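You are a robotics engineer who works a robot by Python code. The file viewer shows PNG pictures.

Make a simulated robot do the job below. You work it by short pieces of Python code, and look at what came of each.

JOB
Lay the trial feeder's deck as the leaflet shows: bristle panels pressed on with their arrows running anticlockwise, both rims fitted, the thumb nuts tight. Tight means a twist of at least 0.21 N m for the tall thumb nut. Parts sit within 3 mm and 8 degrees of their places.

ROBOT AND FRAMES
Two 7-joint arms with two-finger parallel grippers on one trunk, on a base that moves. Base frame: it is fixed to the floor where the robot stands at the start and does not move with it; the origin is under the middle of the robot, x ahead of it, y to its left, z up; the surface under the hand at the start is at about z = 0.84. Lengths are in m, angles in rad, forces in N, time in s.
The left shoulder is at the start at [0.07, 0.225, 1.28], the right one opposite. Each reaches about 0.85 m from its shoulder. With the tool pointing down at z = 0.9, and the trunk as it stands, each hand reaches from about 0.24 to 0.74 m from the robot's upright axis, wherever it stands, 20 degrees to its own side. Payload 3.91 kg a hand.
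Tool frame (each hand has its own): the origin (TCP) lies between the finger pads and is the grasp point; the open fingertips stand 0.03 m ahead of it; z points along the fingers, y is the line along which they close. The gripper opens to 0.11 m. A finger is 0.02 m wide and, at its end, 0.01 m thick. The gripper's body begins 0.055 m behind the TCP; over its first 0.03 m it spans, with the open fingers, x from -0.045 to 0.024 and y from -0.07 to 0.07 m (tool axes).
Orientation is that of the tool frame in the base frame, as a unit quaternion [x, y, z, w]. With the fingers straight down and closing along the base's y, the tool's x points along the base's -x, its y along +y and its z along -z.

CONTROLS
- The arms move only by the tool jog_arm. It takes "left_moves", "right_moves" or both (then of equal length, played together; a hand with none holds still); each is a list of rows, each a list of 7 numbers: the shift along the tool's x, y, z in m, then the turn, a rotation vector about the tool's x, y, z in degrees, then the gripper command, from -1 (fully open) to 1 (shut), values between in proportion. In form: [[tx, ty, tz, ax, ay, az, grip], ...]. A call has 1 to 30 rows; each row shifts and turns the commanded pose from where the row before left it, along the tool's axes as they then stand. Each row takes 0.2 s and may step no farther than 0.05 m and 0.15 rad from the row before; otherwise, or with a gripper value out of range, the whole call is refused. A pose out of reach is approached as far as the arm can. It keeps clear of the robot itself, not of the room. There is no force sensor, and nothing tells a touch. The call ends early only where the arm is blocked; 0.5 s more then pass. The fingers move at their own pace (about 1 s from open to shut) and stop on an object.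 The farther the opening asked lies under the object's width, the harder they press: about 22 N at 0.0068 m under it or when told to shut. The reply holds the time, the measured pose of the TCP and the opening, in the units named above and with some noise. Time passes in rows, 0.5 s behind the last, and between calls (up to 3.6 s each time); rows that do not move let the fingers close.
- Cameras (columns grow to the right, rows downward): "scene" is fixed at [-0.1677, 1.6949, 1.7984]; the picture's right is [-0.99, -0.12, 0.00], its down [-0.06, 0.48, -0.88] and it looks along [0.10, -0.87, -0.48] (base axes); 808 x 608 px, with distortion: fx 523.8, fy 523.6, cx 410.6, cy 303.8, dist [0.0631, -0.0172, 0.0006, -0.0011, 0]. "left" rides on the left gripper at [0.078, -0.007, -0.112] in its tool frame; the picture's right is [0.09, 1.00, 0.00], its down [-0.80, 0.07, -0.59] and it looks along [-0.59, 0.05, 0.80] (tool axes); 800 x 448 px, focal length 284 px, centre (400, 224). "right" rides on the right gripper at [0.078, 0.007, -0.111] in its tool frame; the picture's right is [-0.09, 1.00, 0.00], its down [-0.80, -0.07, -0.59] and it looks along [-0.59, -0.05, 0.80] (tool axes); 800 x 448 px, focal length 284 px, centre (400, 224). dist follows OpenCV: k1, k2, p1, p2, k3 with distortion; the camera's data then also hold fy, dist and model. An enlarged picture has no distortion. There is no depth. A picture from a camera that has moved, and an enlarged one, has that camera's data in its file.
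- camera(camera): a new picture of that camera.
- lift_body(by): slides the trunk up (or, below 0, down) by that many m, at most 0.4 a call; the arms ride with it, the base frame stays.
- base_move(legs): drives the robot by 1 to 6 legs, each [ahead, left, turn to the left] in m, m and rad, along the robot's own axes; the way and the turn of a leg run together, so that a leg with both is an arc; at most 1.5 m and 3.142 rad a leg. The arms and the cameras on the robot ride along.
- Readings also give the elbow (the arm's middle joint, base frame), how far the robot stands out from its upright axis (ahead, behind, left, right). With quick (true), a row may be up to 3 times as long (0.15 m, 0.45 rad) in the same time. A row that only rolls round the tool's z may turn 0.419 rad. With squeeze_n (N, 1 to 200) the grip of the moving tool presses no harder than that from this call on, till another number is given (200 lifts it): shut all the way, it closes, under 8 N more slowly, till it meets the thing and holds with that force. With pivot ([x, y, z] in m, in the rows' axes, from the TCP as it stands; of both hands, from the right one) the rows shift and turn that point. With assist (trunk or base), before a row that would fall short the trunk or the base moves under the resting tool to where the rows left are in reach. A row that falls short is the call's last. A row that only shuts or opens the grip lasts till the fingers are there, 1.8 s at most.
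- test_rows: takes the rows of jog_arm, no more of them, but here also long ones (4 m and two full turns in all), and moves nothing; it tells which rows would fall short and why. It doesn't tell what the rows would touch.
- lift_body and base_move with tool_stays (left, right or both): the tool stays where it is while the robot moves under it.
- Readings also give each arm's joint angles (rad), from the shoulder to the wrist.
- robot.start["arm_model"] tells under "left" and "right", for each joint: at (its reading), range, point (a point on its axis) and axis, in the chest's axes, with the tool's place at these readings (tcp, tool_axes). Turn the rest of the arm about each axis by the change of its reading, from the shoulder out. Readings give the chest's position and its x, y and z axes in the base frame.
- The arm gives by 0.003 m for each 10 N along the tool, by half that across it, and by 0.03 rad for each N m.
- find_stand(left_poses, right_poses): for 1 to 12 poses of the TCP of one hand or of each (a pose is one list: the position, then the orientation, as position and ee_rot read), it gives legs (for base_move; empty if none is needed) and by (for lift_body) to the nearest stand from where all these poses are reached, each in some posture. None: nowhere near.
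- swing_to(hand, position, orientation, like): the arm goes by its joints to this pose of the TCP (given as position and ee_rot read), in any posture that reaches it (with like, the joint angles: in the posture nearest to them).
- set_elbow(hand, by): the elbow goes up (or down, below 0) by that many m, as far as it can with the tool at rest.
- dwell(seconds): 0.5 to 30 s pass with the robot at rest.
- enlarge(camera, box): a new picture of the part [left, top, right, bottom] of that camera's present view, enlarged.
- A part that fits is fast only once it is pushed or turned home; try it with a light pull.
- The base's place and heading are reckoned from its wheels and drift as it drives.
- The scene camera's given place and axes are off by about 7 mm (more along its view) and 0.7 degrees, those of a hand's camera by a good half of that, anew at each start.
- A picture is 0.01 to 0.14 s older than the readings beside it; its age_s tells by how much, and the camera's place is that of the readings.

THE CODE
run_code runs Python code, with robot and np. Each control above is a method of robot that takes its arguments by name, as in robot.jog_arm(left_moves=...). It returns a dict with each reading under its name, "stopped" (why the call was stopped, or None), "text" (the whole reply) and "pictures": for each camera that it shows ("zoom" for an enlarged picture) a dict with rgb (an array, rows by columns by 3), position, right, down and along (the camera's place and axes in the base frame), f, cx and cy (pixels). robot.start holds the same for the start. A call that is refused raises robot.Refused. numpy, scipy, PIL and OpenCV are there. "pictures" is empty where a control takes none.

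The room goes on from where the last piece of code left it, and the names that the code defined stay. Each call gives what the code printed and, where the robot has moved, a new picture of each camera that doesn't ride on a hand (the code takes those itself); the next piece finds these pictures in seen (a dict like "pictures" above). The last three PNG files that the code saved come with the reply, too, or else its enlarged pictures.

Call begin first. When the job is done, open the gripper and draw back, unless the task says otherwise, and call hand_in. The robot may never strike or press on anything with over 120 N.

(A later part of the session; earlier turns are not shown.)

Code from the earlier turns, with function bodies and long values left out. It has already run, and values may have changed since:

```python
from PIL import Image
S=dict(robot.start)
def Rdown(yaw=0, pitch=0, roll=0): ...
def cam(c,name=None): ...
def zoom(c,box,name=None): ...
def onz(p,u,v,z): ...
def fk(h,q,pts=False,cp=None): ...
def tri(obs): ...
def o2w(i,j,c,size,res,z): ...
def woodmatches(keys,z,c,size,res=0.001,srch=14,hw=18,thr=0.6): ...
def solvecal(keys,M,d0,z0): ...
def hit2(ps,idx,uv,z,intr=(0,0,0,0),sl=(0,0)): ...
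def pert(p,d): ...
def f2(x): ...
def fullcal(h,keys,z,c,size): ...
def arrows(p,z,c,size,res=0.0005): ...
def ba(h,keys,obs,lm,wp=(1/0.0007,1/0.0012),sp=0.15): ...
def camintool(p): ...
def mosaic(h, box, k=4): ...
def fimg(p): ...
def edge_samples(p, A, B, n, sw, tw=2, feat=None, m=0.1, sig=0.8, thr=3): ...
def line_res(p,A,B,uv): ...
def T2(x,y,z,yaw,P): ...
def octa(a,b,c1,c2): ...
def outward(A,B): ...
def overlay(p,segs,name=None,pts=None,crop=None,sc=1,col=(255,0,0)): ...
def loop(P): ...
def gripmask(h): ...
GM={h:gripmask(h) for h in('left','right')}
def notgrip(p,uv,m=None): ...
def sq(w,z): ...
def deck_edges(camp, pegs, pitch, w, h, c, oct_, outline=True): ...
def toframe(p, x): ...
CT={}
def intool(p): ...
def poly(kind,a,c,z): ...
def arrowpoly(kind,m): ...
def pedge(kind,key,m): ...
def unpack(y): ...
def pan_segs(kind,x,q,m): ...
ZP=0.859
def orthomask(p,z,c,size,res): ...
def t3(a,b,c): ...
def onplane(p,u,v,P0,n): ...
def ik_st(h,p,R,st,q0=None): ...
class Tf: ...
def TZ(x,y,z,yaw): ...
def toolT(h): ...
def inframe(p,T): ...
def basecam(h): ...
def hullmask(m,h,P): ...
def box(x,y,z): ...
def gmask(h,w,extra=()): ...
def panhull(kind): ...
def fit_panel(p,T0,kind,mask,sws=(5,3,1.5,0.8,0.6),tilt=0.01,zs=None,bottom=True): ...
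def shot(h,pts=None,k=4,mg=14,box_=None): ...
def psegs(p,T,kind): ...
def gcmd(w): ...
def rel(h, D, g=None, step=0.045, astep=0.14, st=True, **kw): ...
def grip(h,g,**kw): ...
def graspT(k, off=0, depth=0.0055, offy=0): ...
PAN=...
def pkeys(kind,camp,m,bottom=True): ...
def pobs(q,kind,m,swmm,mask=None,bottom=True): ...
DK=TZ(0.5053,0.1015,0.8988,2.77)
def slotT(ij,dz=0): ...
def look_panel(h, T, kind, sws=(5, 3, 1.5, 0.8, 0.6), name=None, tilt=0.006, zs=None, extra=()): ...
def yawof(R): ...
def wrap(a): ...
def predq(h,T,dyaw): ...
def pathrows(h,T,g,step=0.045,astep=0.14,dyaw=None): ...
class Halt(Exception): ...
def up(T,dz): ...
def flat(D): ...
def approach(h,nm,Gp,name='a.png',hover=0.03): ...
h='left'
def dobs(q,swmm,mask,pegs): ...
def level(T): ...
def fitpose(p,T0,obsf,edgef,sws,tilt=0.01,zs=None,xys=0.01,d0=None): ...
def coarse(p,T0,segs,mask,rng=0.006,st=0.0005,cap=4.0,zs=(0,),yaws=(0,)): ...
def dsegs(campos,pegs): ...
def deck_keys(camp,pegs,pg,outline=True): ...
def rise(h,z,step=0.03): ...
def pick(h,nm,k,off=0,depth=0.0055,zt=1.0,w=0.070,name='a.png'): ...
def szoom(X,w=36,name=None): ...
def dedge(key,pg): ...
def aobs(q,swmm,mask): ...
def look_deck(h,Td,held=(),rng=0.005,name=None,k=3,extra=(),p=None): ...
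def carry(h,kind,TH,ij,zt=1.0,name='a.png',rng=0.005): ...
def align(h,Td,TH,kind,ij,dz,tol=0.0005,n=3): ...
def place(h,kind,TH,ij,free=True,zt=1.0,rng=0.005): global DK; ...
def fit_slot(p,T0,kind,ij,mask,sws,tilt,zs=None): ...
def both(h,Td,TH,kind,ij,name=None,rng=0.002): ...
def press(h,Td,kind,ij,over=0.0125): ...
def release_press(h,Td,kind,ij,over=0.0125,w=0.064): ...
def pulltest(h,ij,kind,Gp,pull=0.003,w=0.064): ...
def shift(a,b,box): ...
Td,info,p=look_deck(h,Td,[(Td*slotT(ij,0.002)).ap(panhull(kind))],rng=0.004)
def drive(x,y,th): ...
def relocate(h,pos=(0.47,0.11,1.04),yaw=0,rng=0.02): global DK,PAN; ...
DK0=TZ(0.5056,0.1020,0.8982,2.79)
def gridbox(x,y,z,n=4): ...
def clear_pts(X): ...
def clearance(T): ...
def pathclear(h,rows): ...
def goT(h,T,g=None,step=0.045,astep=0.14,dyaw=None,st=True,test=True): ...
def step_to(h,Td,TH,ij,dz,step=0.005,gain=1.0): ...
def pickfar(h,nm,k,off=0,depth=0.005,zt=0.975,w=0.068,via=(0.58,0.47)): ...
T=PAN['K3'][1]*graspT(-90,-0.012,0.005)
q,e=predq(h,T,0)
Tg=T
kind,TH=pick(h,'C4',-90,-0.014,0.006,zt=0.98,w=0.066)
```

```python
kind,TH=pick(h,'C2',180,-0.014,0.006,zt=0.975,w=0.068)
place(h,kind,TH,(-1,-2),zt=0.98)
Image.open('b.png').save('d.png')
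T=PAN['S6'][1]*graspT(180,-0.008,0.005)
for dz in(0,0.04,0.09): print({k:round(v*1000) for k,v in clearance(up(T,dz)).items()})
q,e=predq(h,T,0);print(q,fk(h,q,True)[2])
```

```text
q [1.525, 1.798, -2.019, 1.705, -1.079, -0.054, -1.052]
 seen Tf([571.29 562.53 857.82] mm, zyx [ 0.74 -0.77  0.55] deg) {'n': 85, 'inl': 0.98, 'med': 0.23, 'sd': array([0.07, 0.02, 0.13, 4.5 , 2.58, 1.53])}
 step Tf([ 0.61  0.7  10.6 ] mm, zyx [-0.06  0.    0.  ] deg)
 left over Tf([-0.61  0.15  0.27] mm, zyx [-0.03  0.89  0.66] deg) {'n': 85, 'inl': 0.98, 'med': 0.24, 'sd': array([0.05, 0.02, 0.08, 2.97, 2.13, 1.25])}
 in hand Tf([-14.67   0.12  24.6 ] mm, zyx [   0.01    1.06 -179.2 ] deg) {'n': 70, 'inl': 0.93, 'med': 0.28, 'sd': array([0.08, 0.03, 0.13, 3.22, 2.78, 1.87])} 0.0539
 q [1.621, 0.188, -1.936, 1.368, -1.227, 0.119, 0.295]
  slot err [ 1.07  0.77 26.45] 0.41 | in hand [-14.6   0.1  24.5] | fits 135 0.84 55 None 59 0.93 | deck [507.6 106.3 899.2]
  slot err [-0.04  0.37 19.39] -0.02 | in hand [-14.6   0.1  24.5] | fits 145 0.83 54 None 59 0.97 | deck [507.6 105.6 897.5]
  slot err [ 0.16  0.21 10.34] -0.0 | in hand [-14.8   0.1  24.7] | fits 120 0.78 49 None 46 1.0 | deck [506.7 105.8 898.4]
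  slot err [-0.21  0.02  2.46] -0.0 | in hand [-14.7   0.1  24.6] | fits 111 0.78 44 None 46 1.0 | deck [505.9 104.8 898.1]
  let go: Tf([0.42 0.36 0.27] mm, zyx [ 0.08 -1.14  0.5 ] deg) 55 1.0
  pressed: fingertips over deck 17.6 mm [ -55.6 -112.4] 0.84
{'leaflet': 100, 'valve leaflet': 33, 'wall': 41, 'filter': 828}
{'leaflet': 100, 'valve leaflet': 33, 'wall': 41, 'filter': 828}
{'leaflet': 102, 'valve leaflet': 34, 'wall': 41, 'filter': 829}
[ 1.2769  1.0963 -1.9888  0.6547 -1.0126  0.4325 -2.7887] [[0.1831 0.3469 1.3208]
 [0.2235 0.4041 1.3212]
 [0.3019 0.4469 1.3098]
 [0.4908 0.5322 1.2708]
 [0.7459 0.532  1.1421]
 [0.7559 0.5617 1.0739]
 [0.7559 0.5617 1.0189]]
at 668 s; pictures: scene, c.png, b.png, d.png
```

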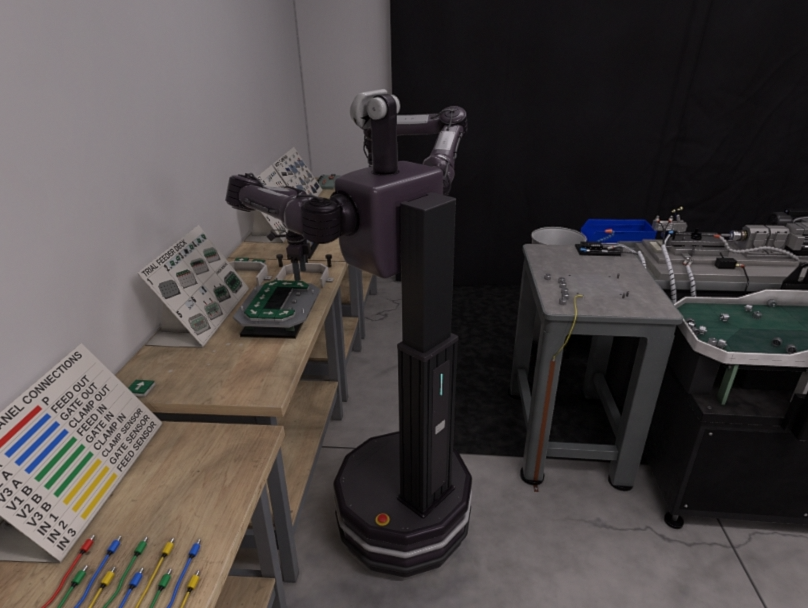

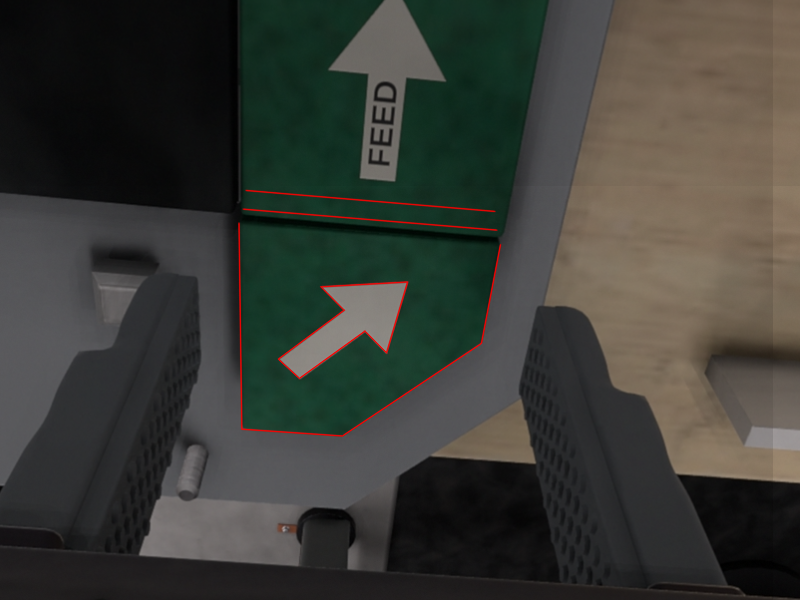

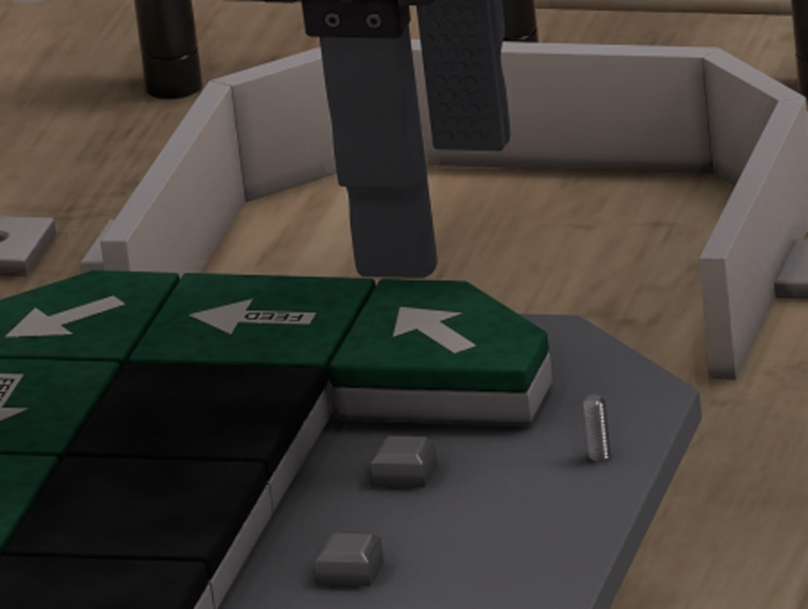

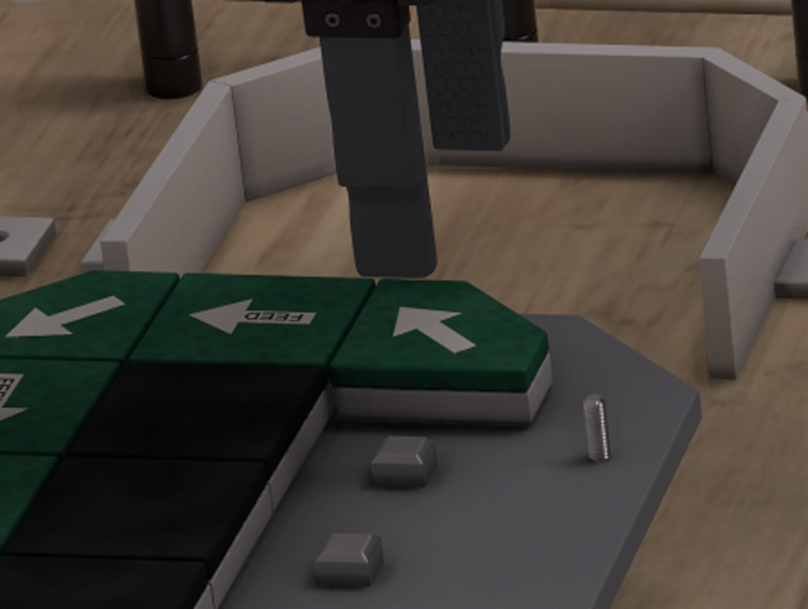

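```python
kind,TH=pickfar(h,'S6',180,off=-0.008,depth=0.0052,w=0.066,via=(0.6,0.5),zt=0.965)
place(h,kind,TH,(-1,1),free=False,zt=0.98)
```

```text
q [1.485, 1.22, -2.089, 0.867, -1.068, 0.347, -2.751]
 seen Tf([754.12 567.95 857.81] mm, zyx [-88.55  -0.7    0.01] deg) {'n': 89, 'inl': 0.98, 'med': 0.25, 'sd': array([0.09, 0.03, 0.2 , 3.46, 3.33, 1.57])}
 step Tf([ 0.78 -0.23 11.46] mm, zyx [-0.32  0.    0.  ] deg)
 left over Tf([ 0.07 -0.21  0.45] mm, zyx [0.19 0.68 0.14] deg) {'n': 89, 'inl': 0.98, 'med': 0.26, 'sd': array([0.06, 0.02, 0.1 , 2.95, 1.78, 1.38])}
 in hand Tf([-7.56  0.1  24.82] mm, zyx [   0.28    0.57 -179.84] deg) {'n': 70, 'inl': 0.94, 'med': 0.16, 'sd': array([0.09, 0.02, 0.17, 2.77, 2.62, 1.61])} 0.054
 q [1.611, 0.684, -1.923, 1.99, -1.258, -0.105, -1.182]
  slot err [-0.08  1.11 24.15] 0.43 | in hand [-7.5  0.1 24.7] | fits 123 0.83 77 None 46 1.0 | deck [506.9 105.7 901.4]
  slot err [ 0.88 -0.87 21.33] -0.08 | in hand [-7.4  0.1 24.7] | fits 114 0.79 76 None 45 1.0 | deck [507.1 105.7 899.4]
  slot err [ 0.1   0.23 21.24] -0.1 | in hand [-7.4  0.1 24.6] | fits 113 0.84 76 None 45 0.98 | deck [506.5 106.2 899. ]
  slot err [-0.25 -0.05 11.43] -0.37 | in hand [-7.3  0.1 24.4] | fits 111 0.82 64 None 42 1.0 | deck [506.4 106.1 898.1]
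  slot err [-0.38  0.15 10.86] 0.08 | in hand [-7.3  0.1 24.4] | fits 115 0.89 65 None 42 1.0 | deck [507.6 106.3 897.8]
  slot err [-0.19 -0.17  6.18] -0.01 | in hand [-7.3  0.1 24.4] | fits 114 0.88 58 None 41 1.0 | deck [507.4 106.2 898.6]
  let go: Tf([0.3  0.32 0.22] mm, zyx [ 0.04 -0.06 -0.03] deg) 50 1.0
  pressed: fingertips over deck 18.2 mm [-55.8  56.3] 0.89
at 708 s; pictures: scene, a.png, c.png, b.png
```

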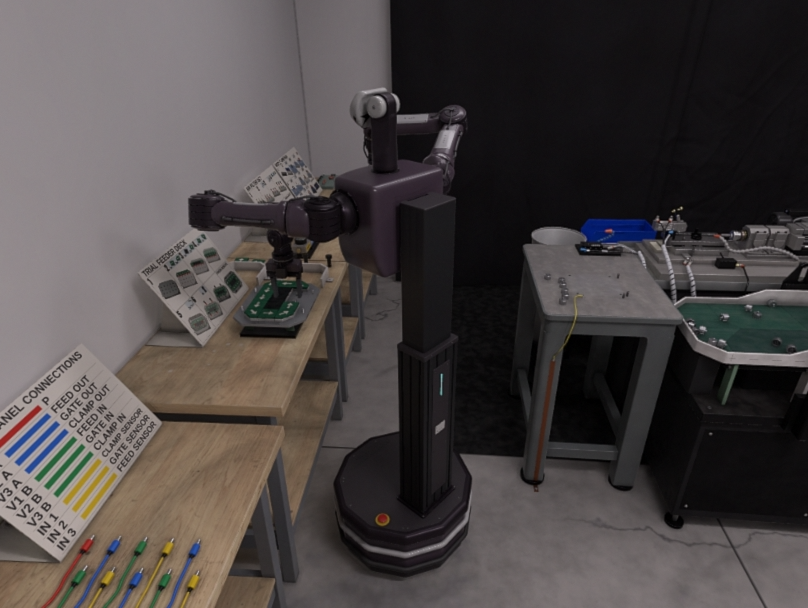

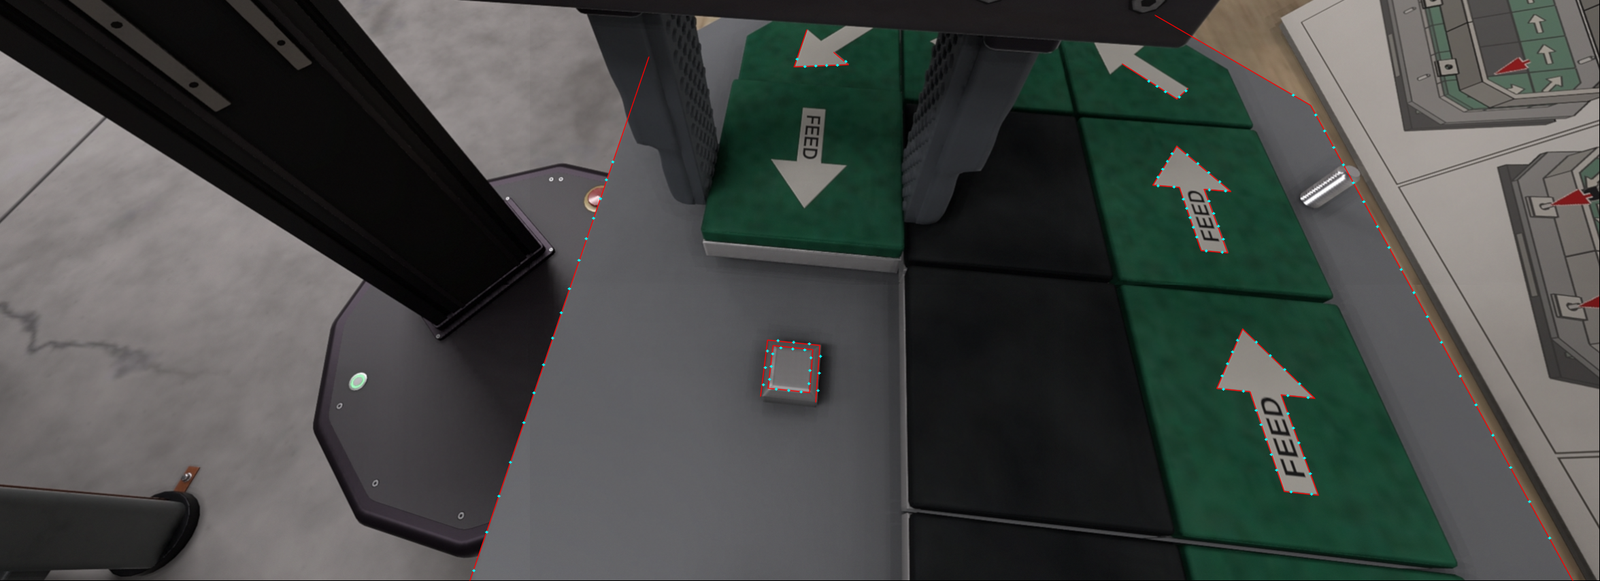

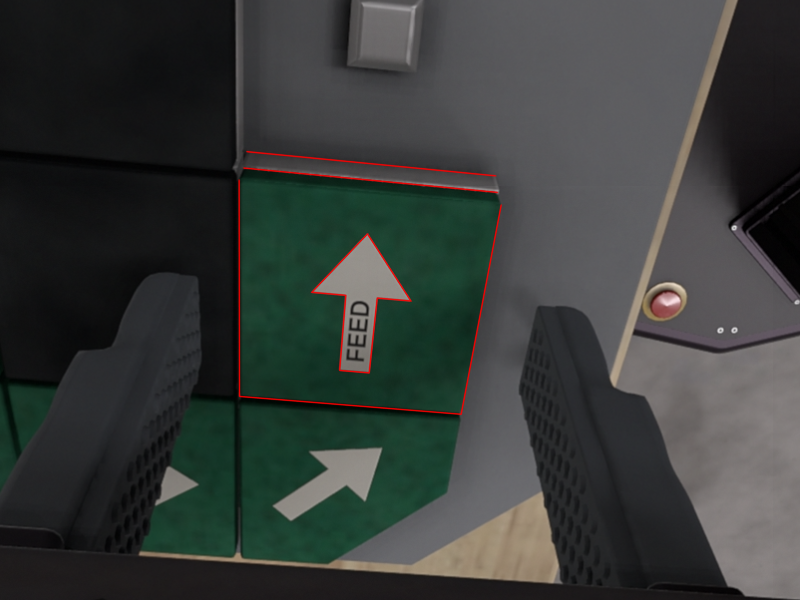

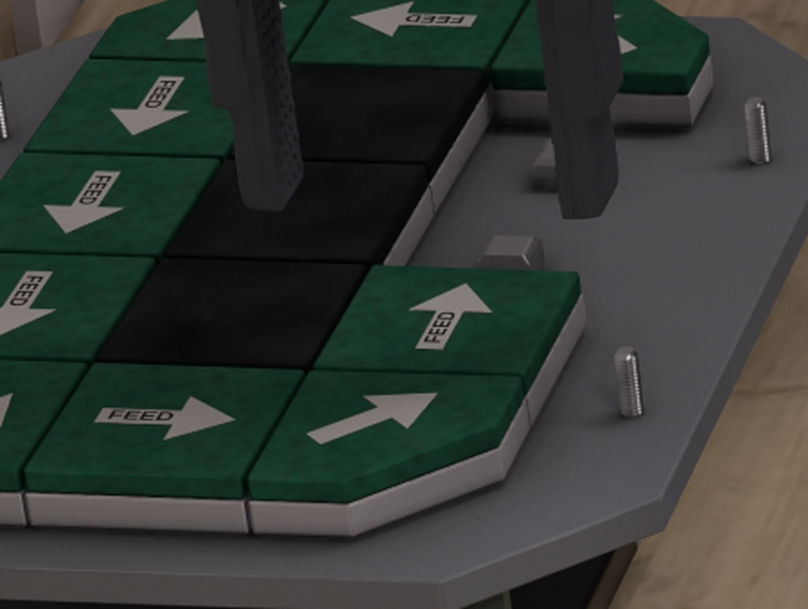

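```python
TT={'S7':(0.755,-0.307),'S8':(0.83,-0.316),'rimN':(0.51,-0.27),'rimF':(0.77,-0.26),'rimFa':(0.685,-0.18),'nut1':(0.44,-0.33),'nut4':(0.645,-0.32),'-1,0':(0.45,0.1),'-1,-1':(0.455,0.045),'rimL':(0.5,0.25),'rimR':(0.515,-0.04),'sBL':(0.607,0.183),'sBR':(0.615,0.04),'sFL':(0.40,0.17),'sFR':(0.405,0.03)}
print(list(TT))
for st in[(0.07,-0.05,35,0.04),(0.07,0.0,35,0.04),(0.07,-0.1,40,0.04),(0.07,-0.05,35,0.08)]:
    o=[ik_st('right',[*xy,z],Rdown(0),st) for xy in TT.values() for z in(0.9,1.0)]
    print(st,' '.join(('%.2f'%a[2] if a[1]<0.01 else 'X')+('|' if i%2 else '') for i,a in enumerate(o)));print('   elbow bend',np.round([a[0][3] for a in o[::2]],2))
```

```text
['S7', 'S8', 'rimN', 'rimF', 'rimFa', 'nut1', 'nut4', '-1,0', '-1,-1', 'rimL', 'rimR', 'sBL', 'sBR', 'sFL', 'sFR']
(0.07, -0.05, 35, 0.04) 0.32 0.08| 0.27 0.17| 0.38 0.19| 0.31 0.11| 0.31 0.08| 0.27 0.06| 0.48 0.21| 0.35 0.35| 0.33 0.31| 0.32 0.33| 0.30 0.19| 0.33 0.31| 0.33 0.27| 0.36 0.39| 0.33 0.19|
   elbow bend [1.05 0.4  2.14 1.01 1.51 2.24 1.62 1.84 1.98 1.12 2.01 1.06 1.53 1.69 2.11]
(0.07, 0.0, 35, 0.04) 0.33 0.06| 0.09 0.15| 0.43 0.24| 0.32 0.09| 0.32 0.05| 0.35 0.11| 0.53 0.22| 0.34 0.31| 0.31 0.21| 0.35 0.31| 0.29 0.10| 0.34 0.31| 0.32 0.23| 0.36 0.38| 0.29 0.06|
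   elbow bend [0.96 0.33 2.09 0.94 1.5  2.16 1.55 1.98 2.09 1.37 2.07 1.28 1.63 1.87 2.22]
(0.07, -0.1, 40, 0.04) 0.32 0.05| 0.35 0.13| 0.32 0.12| 0.31 0.09| 0.31 0.07| 0.20 0.00| 0.49 0.23| 0.36 0.31| 0.34 0.31| 0.30 0.29| 0.30 0.20| 0.31 0.30| 0.33 0.27| 0.36 0.33| 0.34 0.27|
   elbow bend [1.17 0.54 2.19 1.11 1.55 2.32 1.71 1.76 1.92 0.95 1.98 0.94 1.48 1.58 2.05]
(0.07, -0.05, 35, 0.08) 0.40 0.18| 0.13 0.27| 0.47 0.26| 0.38 0.20| 0.39 0.18| 0.36 0.14| 0.56 0.30| 0.36 0.34| 0.35 0.32| 0.31 0.33| 0.36 0.23| 0.33 0.32| 0.36 0.29| 0.35 0.36| 0.34 0.26|
   elbow bend [0.95 0.33 2.04 0.9  1.42 2.15 1.54 1.74 1.88 0.99 1.91 0.93 1.43 1.59 2.01]
at 708 s; pictures: none, as the robot has not moved
```

```python
rise(h,1.02);goT(h,Tf([0.56,0.25,1.1],Rdown(-120)),g=-1.0)
print(S['left_joint angles'],S['stands out'])
drive(0.04,0.26,0) 
drive(0.05,-0.05,0);drive(0.07,-0.05,35)
print(S['left_position'],S['right_position'],S['right_ee_rot'],S['right_joint angles'],S['chest position'])
```

```text
[2.208, 1.033, -2.196, 2.004, -1.375, 0.251, 0.986] [0.504, 0.265, 0.552, 0.546]
base [0.0385, 0.263, 0.002] None
base [0.0524, -0.0501, 0.002] None
base [0.071, -0.0483, 0.6] None
[0.2656, 0.4311, 1.1006] [0.638, -0.0849, 1.1883] [-0.295, 0.956, -0.001, 0.0] [2.59, 0.969, -2.471, 1.838, -1.456, 0.489, 2.222] [0.0743, -0.0476, 1.3204]
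at 725 s; pictures: scene
```

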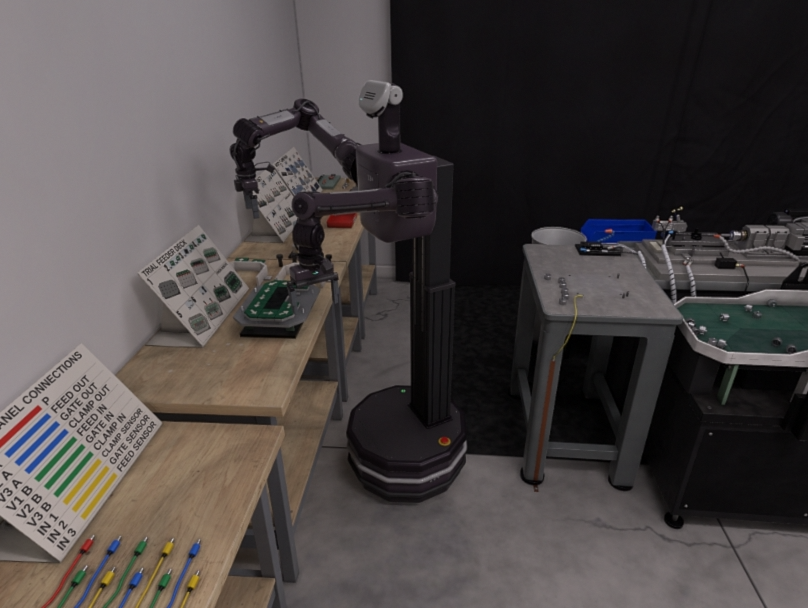

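```python
goT('left',Tf([0.08,0.47,1.08],Rdown(-20)))
h='right';goT(h,Tf([0.55,0.0,1.1],Rdown(35)))
relocate(h,(0.5,0.1,1.04),yaw=30,rng=0.025);print(S['right_joint angles'])
p=shot(h,k=6,box_=[260,150,560,230]);
segs=[]
for s_ in(1,-1): segs.append((np.array([-0.0097,s_*0.056,0.0297]),np.array([0.0097,s_*0.056,0.0297])))
overlay(p,segs,'b.png')
```

```text
Traceback (most recent call last):
  File "code77", line 2, in <module>
    goT('left',Tf([0.08,0.47,1.08],Rdown(-20)))
    ~~~^^^^^^^^^^^^^^^^^^^^^^^^^^^^^^^^^^^^^^^^
  File "code64", line 32, in goT
    if 'every row' not in tx: raise Halt(tx)
                              ^^^^^^^^^^^^^^
Halt: left hand would fall short: row 3, 4, 5 (row 3: joint 3, 5 at its end (1 is at the shoulder); short by 0.02 m and 0.052 rad; another posture of the arm reaches the last pose; with assist the robot looks for a place from which the rows are in reach)
at 725 s; pictures: scene
```

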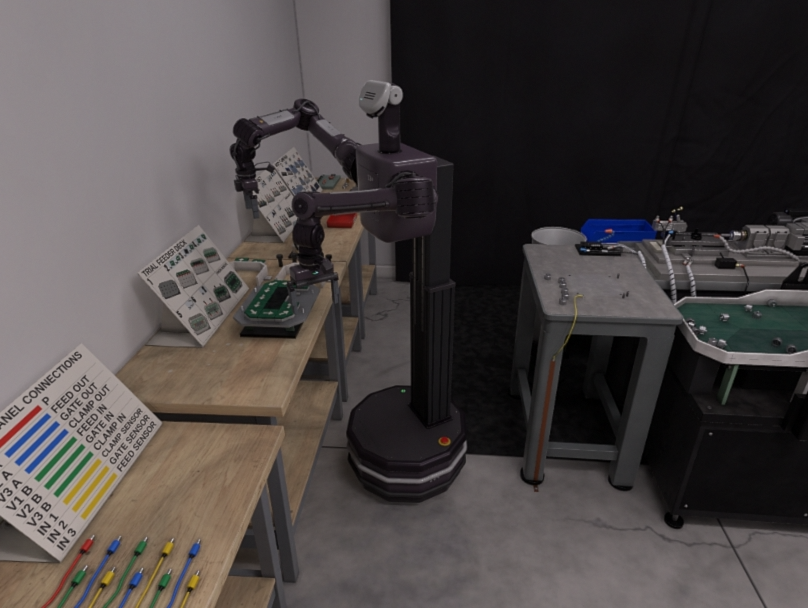

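```python
for pos in([0.1,0.5,0.97],[0.14,0.5,1.0],[0.17,0.48,1.02]):
    try: goT('left',Tf(pos,Rdown(-20)));print('parked',pos);break
    except Halt as e: print(e)
h='right';goT(h,Tf([0.55,0.0,1.1],Rdown(35)))
relocate(h,(0.5,0.1,1.04),yaw=30,rng=0.025);print(S['right_joint angles'])
p=shot(h,k=6,box_=[260,150,560,230]);
segs=[]
for s_ in(1,-1): segs.append((np.array([-0.0097,s_*0.056,0.0297]),np.array([0.0097,s_*0.056,0.0297])))
overlay(p,segs,'b.png');pF=p
```

```text
parked [0.1, 0.5, 0.97]
deck Tf([507.43 102.86 898.31] mm, zyx [2.79 0.   0.  ] deg) {'n': 294, 'inl': 0.94, 'med': 0.29, 'sd': array([0.02, 0.02, 0.04, 0.58, 0.62, 0.23]), 'arrow pts': 207} 4.897331338383672
[1.944, 0.529, -2.096, 1.918, -1.152, 0.192, 2.988]
at 731 s; pictures: scene, a.png, b.png
```

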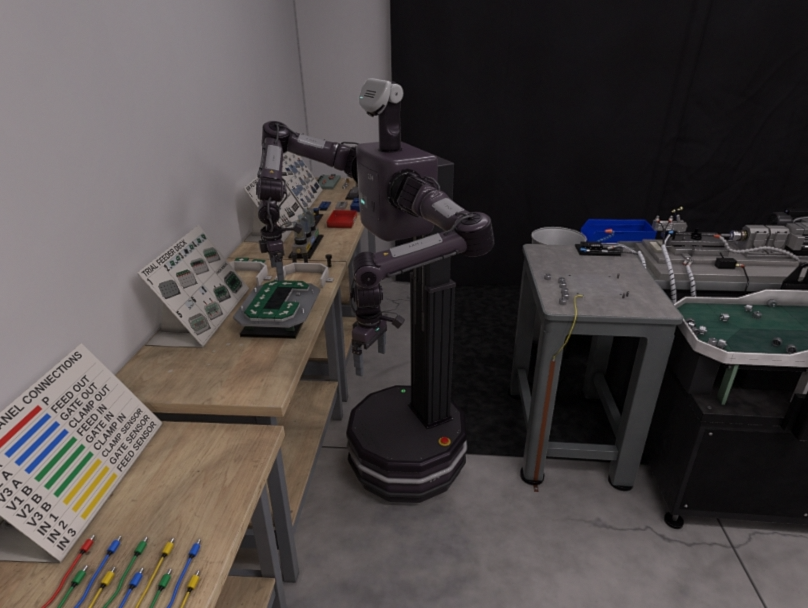

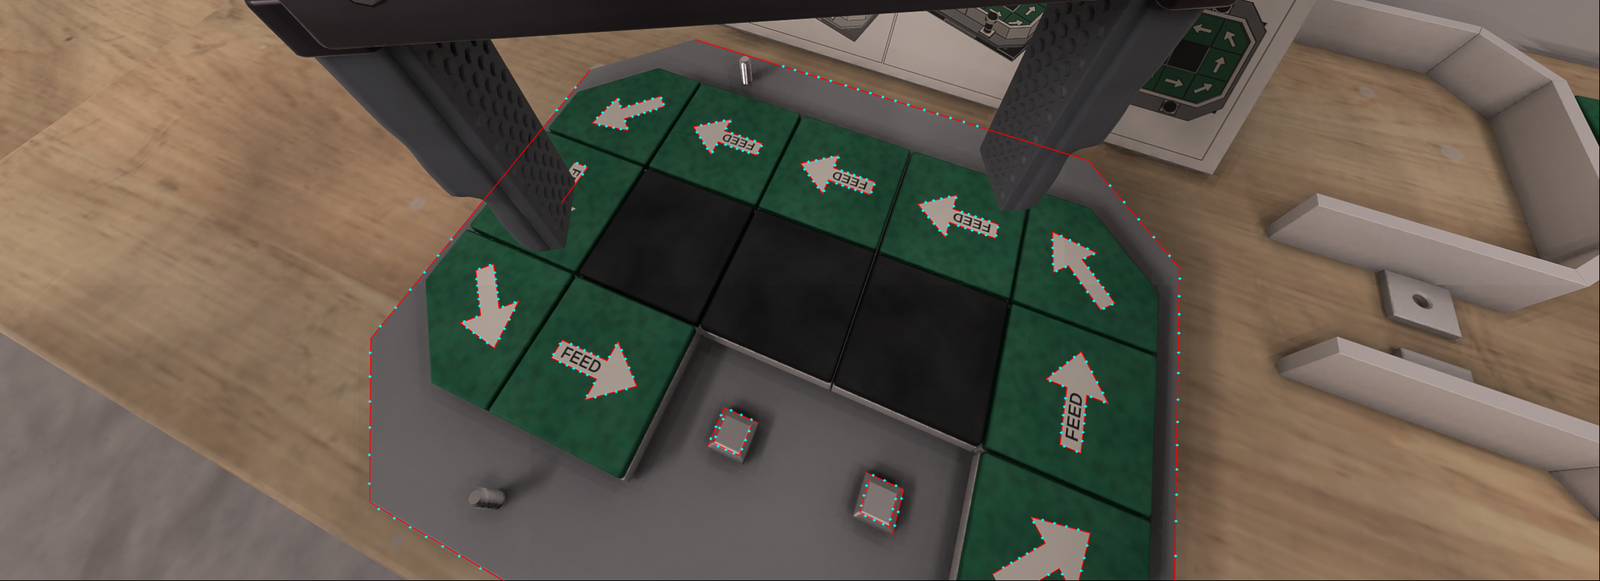

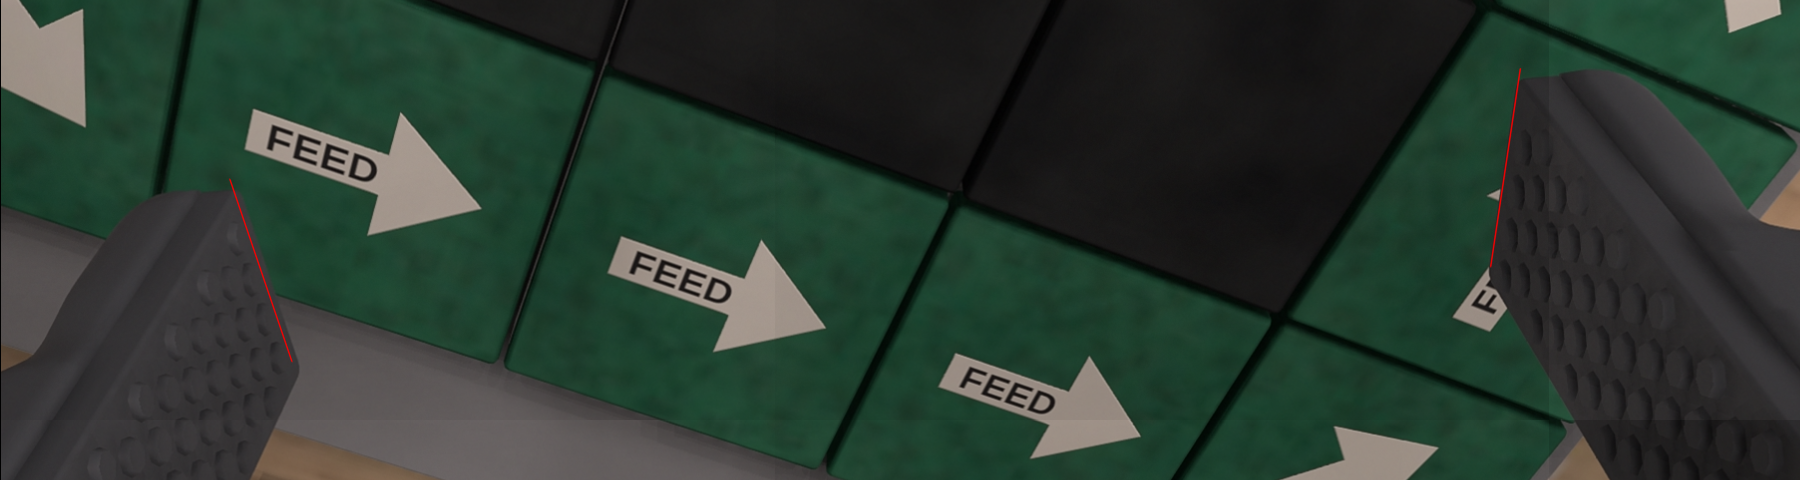

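```python
CT['right']['position']=CT['right']['position']+[0.0009,0,0]
def wshot(h,k=2,box_=(4,0,796,285)):
    return mosaic(h,list(box_),k)
goT(h,Tf([0.55,-0.1,1.04],Rdown(30)))
goT(h,Tf([0.72,-0.24,1.0],Rdown(0)));print(S['right_joint angles']);W1=wshot(h,3);Image.fromarray(W1['rgb'][::-1,::-1]).resize((1800,648),Image.LANCZOS).save('a.png')
goT(h,Tf([0.56,-0.22,1.0],Rdown(0)));print(S['right_joint angles']);W2=wshot(h,3);Image.fromarray(W2['rgb'][::-1,::-1]).resize((1800,648),Image.LANCZOS).save('b.png')
z=zoom('scene',[225,170,345,290],'c.png')
```

```text
[1.997, 1.347, -2.281, 1.47, -1.281, 0.115, 2.276]
[1.881, 1.73, -2.046, 2.136, -1.452, -0.129, 2.588]
at 739 s; pictures: scene, a.png, b.png, c.png
```

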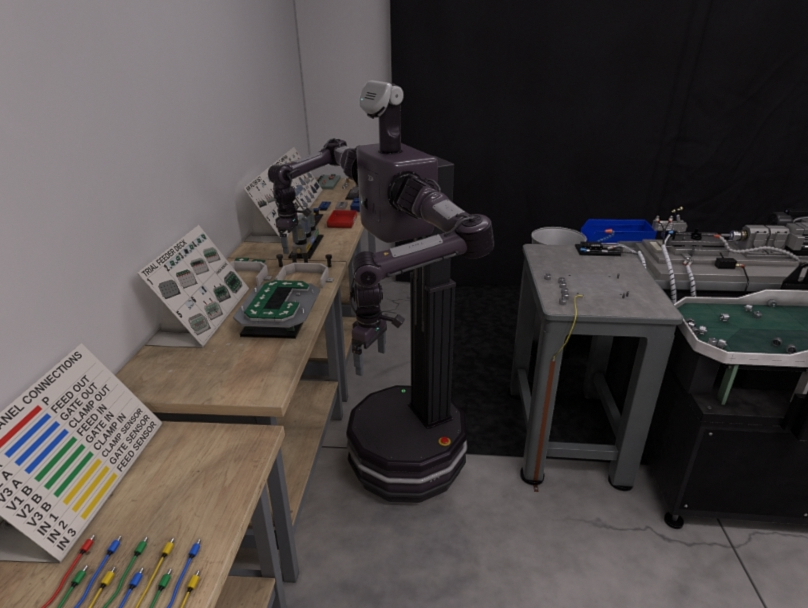

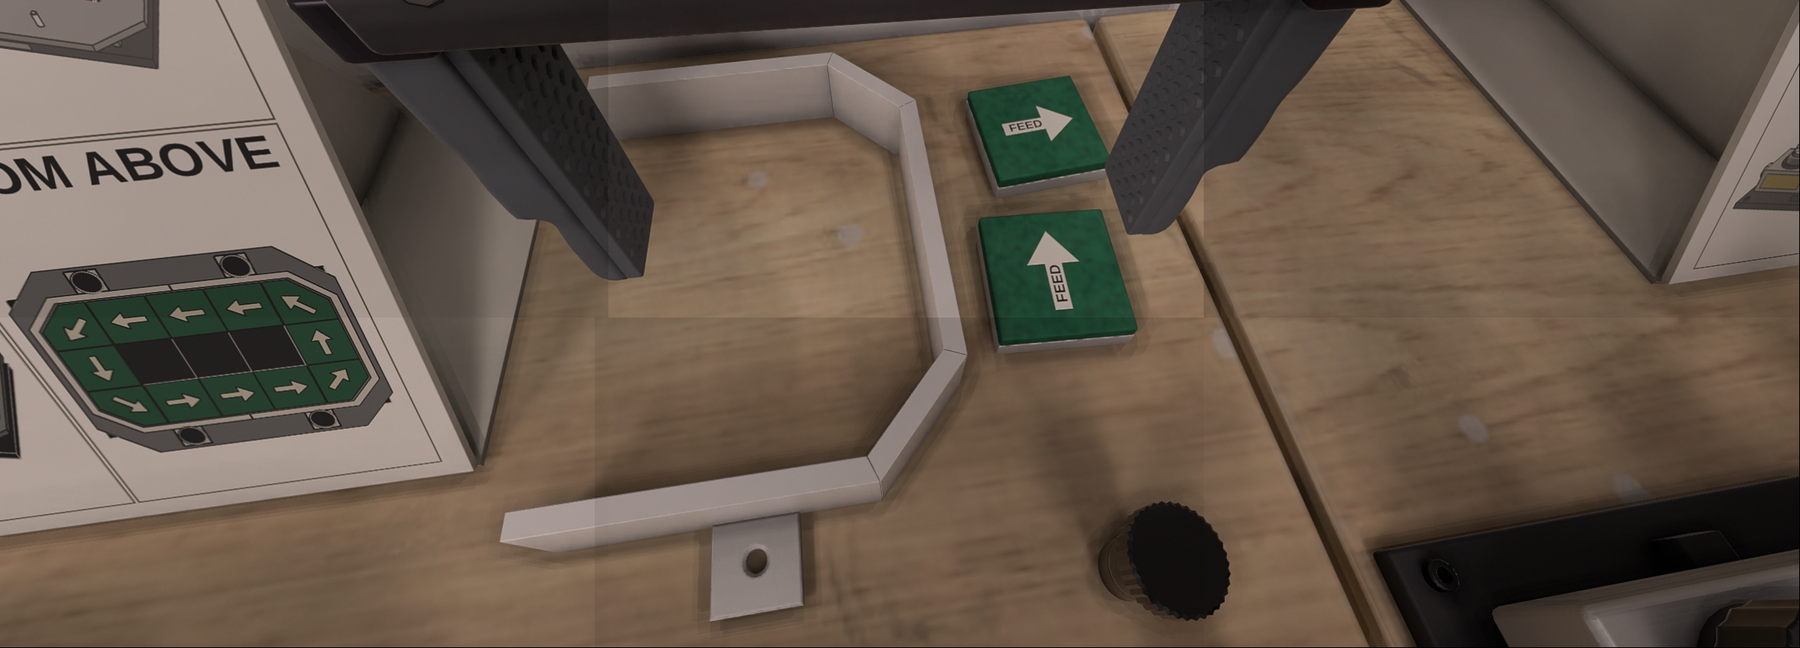

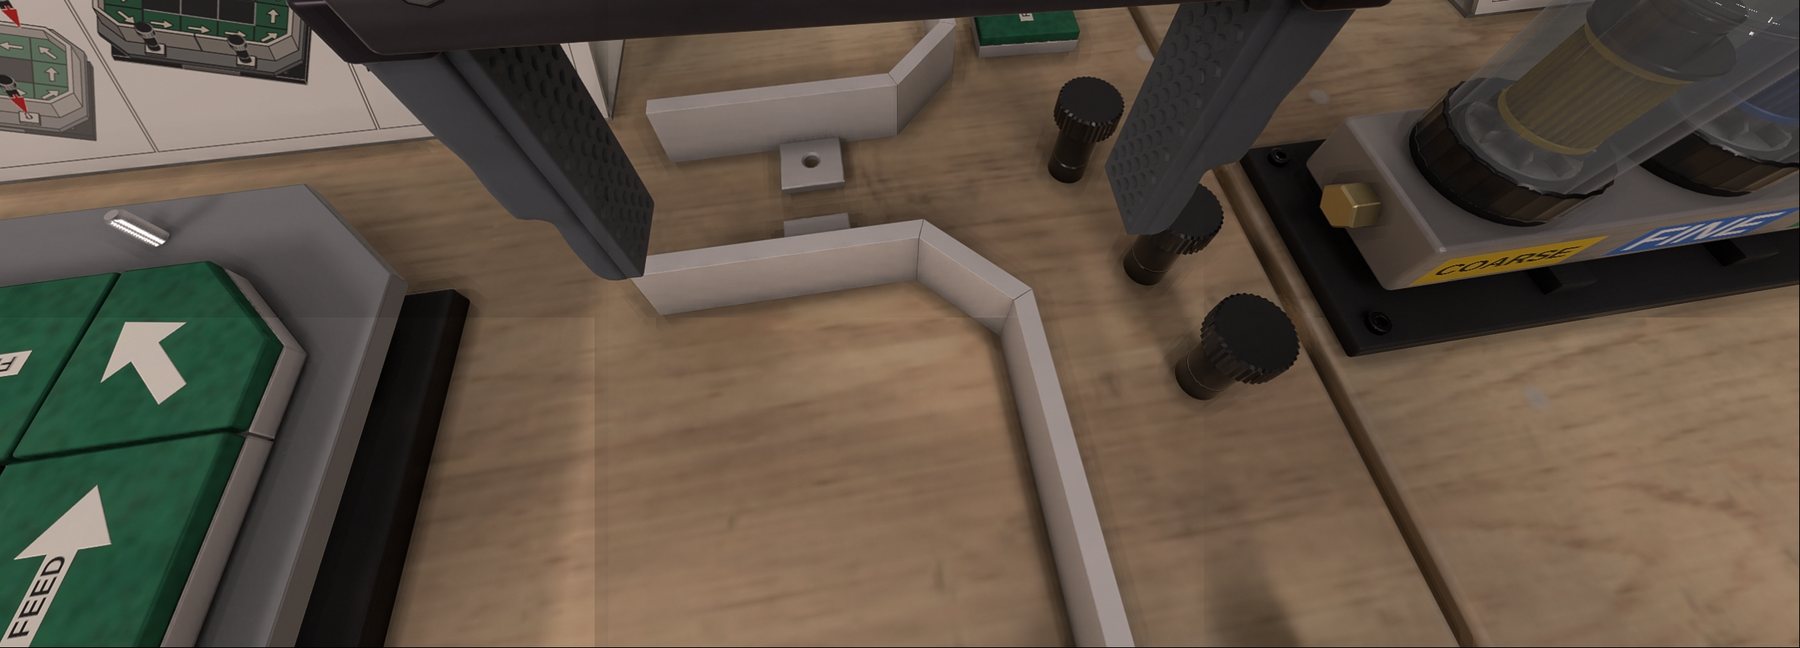

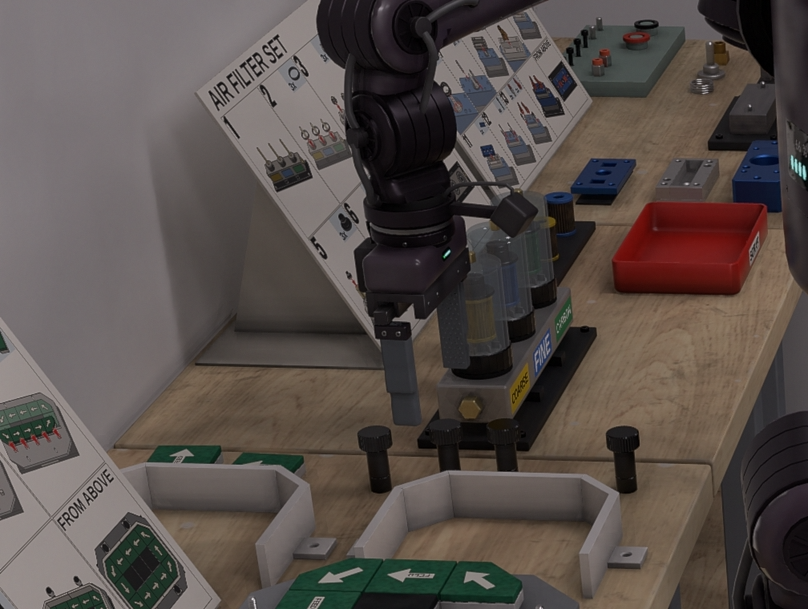

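```python
def un(p,u,v,W=1800): s=p['rgb'].shape[1]/W;return p['rgb'].shape[1]-u*s,p['rgb'].shape[0]-v*s
def tr2(a,b): return tri([(W1,*un(W1,*a)),(W2,*un(W2,*b))])
for nm,a,b in(('end top inner',(505,513),(648,101)),('end top outer',(500,542),(647,113)),('end bottom outer',(553,552),(674,162)),('c1 top inner',(867,456),(889,73)),('c1 top outer',(879,482),(897,85)),('hole',(756,561),(811,161)),('lug outer l',(710,620),(781,187)),('lug outer r',(802,605),(845,181)),('nut top',(1179,560),(1090,99))):
    print(nm,*tr2(a,b))
for nm in('S7','S8'):
    T1,info=fit_panel(W1,PAN[nm][1],'s',GM['right'],sws=(6,4,2,1),tilt=0.003);print(nm,T1,info);PAN[nm]=('s',TZ(*T1.p[:2],ZP,T1.R.as_euler('ZYX',degrees=True)[0]))
zt=0.878
for a in((590,77),(832,53),(828,66),(914,101),(901,108),(967,354),(944,350)): print(a,onz(W1,*un(W1,*a),zt))
print('filter leaflet corner',onz(W1,*un(W1,1668,283),0.843),'back',onz(W1,*un(W1,1090,20),0.843))
```

```text
end top inner [ 0.6807 -0.1211  0.8823] [array([1.3, 0.1]), array([-0.8, -0.3])]
end top outer [ 0.6732 -0.1219  0.883 ] [array([1.8, 0.2]), array([-1.1, -0.3])]
end bottom outer [ 0.6731 -0.1221  0.8446] [array([-2.9, -0.3]), array([1.9, 0.5])]
c1 top inner [ 0.6862 -0.2305  0.8832] [array([-0.3, -0. ]), array([0.2, 0. ])]
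c1 top outer [ 0.6787 -0.2336  0.883 ] [array([0.2, 0. ]), array([-0.1, -0. ])]
hole [ 0.6642 -0.1905  0.8483] [array([1.2, 0.1]), array([-0.8, -0.1])]
lug outer l [ 0.6497 -0.1766  0.8498] [array([2.4, 0.1]), array([-1.6, -0.2])]
lug outer r [ 0.6508 -0.206   0.8488] [array([0., 0.]), array([-0., -0.])]
nut top [ 0.6505 -0.313   0.8975] [array([0.5, 0. ]), array([-0.3,  0.1])]
S7 Tf([ 754.45 -311.66  857.09] mm, zyx [-0.38  0.04  0.05] deg) {'n': 73, 'inl': 1.0, 'med': 0.14, 'sd': array([0.11, 0.09, 0.26, 2.69, 2.59, 2.08])}
S8 Tf([ 831.2  -321.53  855.95] mm, zyx [-83.3   -0.03  -0.04] deg) {'n': 73, 'inl': 1.0, 'med': 0.09, 'sd': array([0.14, 0.23, 0.34, 2.4 , 2.55, 2.56])}
(590, 77) [ 0.861  -0.1106  0.878 ]
(832, 53) [ 0.8665 -0.2242  0.878 ]
(828, 66) [ 0.8581 -0.2221  0.878 ]
(914, 101) [ 0.8329 -0.2607  0.878 ]
(901, 108) [ 0.8293 -0.2544  0.878 ]
(967, 354) [ 0.7166 -0.2672  0.878 ]
(944, 350) [ 0.7187 -0.2594  0.878 ]
filter leaflet corner [ 0.7305 -0.58    0.843 ] back [ 0.9139 -0.3733  0.843 ]
at 739 s; pictures: none, as the robot has not moved
```

```python
def clear_pts(X):
    X=(DK0*DK.inv()).ap(X);c,s=np.cos(0.0485),np.sin(0.0485);out={}
    def loc(o): d=X-o;return c*d[:,0]+s*d[:,1],-s*d[:,0]+c*d[:,1],d[:,2]
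    def comb(*ds):
        D=np.array(ds);return np.where(D.max(0)>0,np.linalg.norm(np.maximum(D,0),axis=0),D.max(0)).min()
    a,b,z=loc([0.6866,0.3317,0.8425]);out['leaflet']=comb(-(a*0.866-z*0.5),b,-b-0.425,z-0.27)
    a,b,z=loc([0.6693,0.6293,0.7846]);out['valve leaflet']=comb(-(a*0.866-z*0.5),-b,z-0.27)
    a,b,z=loc([0.728,-0.578,0.843]);out['filter leaflet']=comb(-(a*0.866-z*0.5),b,z-0.27)
    a,b,z=loc([0.8793,0.3383,0.84]);out['wall']=(-a).min()
    a,b,z=loc([0.55,-0.41,0.84]);out['filter']=comb(-a,a-0.10,b,z-0.21)
    return out
kind,TH=pickfar(h,'S7',-90,depth=0.0052,w=0.063,via=(0.62,-0.21),zt=0.985)
goT(h,Tf([0.55,-0.08,0.985],toolT(h).R))
place(h,kind,TH,(-1,0),free=False,zt=0.98)
```

```text
q [1.302, 1.299, -1.719, 1.073, -1.175, 0.129, -2.73]
 seen Tf([ 754.38 -310.79  857.8 ] mm, zyx [-0.46  0.14  0.44] deg) {'n': 89, 'inl': 0.73, 'med': 0.21, 'sd': array([0.03, 0.04, 0.11, 2.43, 3.56, 1.57])}
 step Tf([-1.1  -0.03 11.08] mm, zyx [0.17 0.   0.  ] deg)
 left over Tf([0.33 0.11 0.72] mm, zyx [ 0.12  0.55 -0.13] deg) {'n': 89, 'inl': 0.9, 'med': 0.3, 'sd': array([0.02, 0.04, 0.08, 1.87, 3.07, 1.57])}
 in hand Tf([ 0.42  0.17 24.91] mm, zyx [  89.81    0.15 -179.57] deg) {'n': 72, 'inl': 0.99, 'med': 0.13, 'sd': array([0.03, 0.03, 0.08, 1.69, 2.89, 1.4 ])} 0.0538
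 q [1.609, 0.517, -1.915, 1.925, -1.255, -0.089, 0.377]
  slot err [-0.05  0.2  26.91] -0.0 | in hand [ 0.7  0.2 24.5] | fits 161 0.96 108 None 56 1.0 | deck [507.  103.3 896.7]
  slot err [ 0.8  -0.22 20.74] 0.02 | in hand [ 0.7  0.2 24.3] | fits 158 0.97 112 None 56 1.0 | deck [508.4 104.3 896.5]
  slot err [ 0.82 -0.27 20.76] 0.05 | in hand [ 0.8  0.2 24.3] | fits 159 0.97 112 None 56 1.0 | deck [508.5 104.3 896.4]
  slot err [ 0.4   0.24 20.05] 0.07 | in hand [ 0.8  0.2 24.2] | fits 161 0.96 111 None 56 0.98 | deck [508.  103.7 897. ]
  slot err [-0.1  -0.22 11.14] 0.03 | in hand [ 0.7  0.2 24.4] | fits 158 0.96 109 None 41 1.0 | deck [506.7 104.5 897.2]
  slot err [ 0.31 -0.05  6.02] -0.01 | in hand [ 0.7  0.2 24.4] | fits 142 0.97 107 None 41 1.0 | deck [508.4 103.3 897.7]
  let go: Tf([-0.07  0.11  0.53] mm, zyx [ 0.01 -0.21  1.23] deg) 50 1.0
  pressed: fingertips over deck 18.7 mm [-56.2   0.1] 0.96
at 788 s; pictures: scene, a.png, c.png, b.png
```

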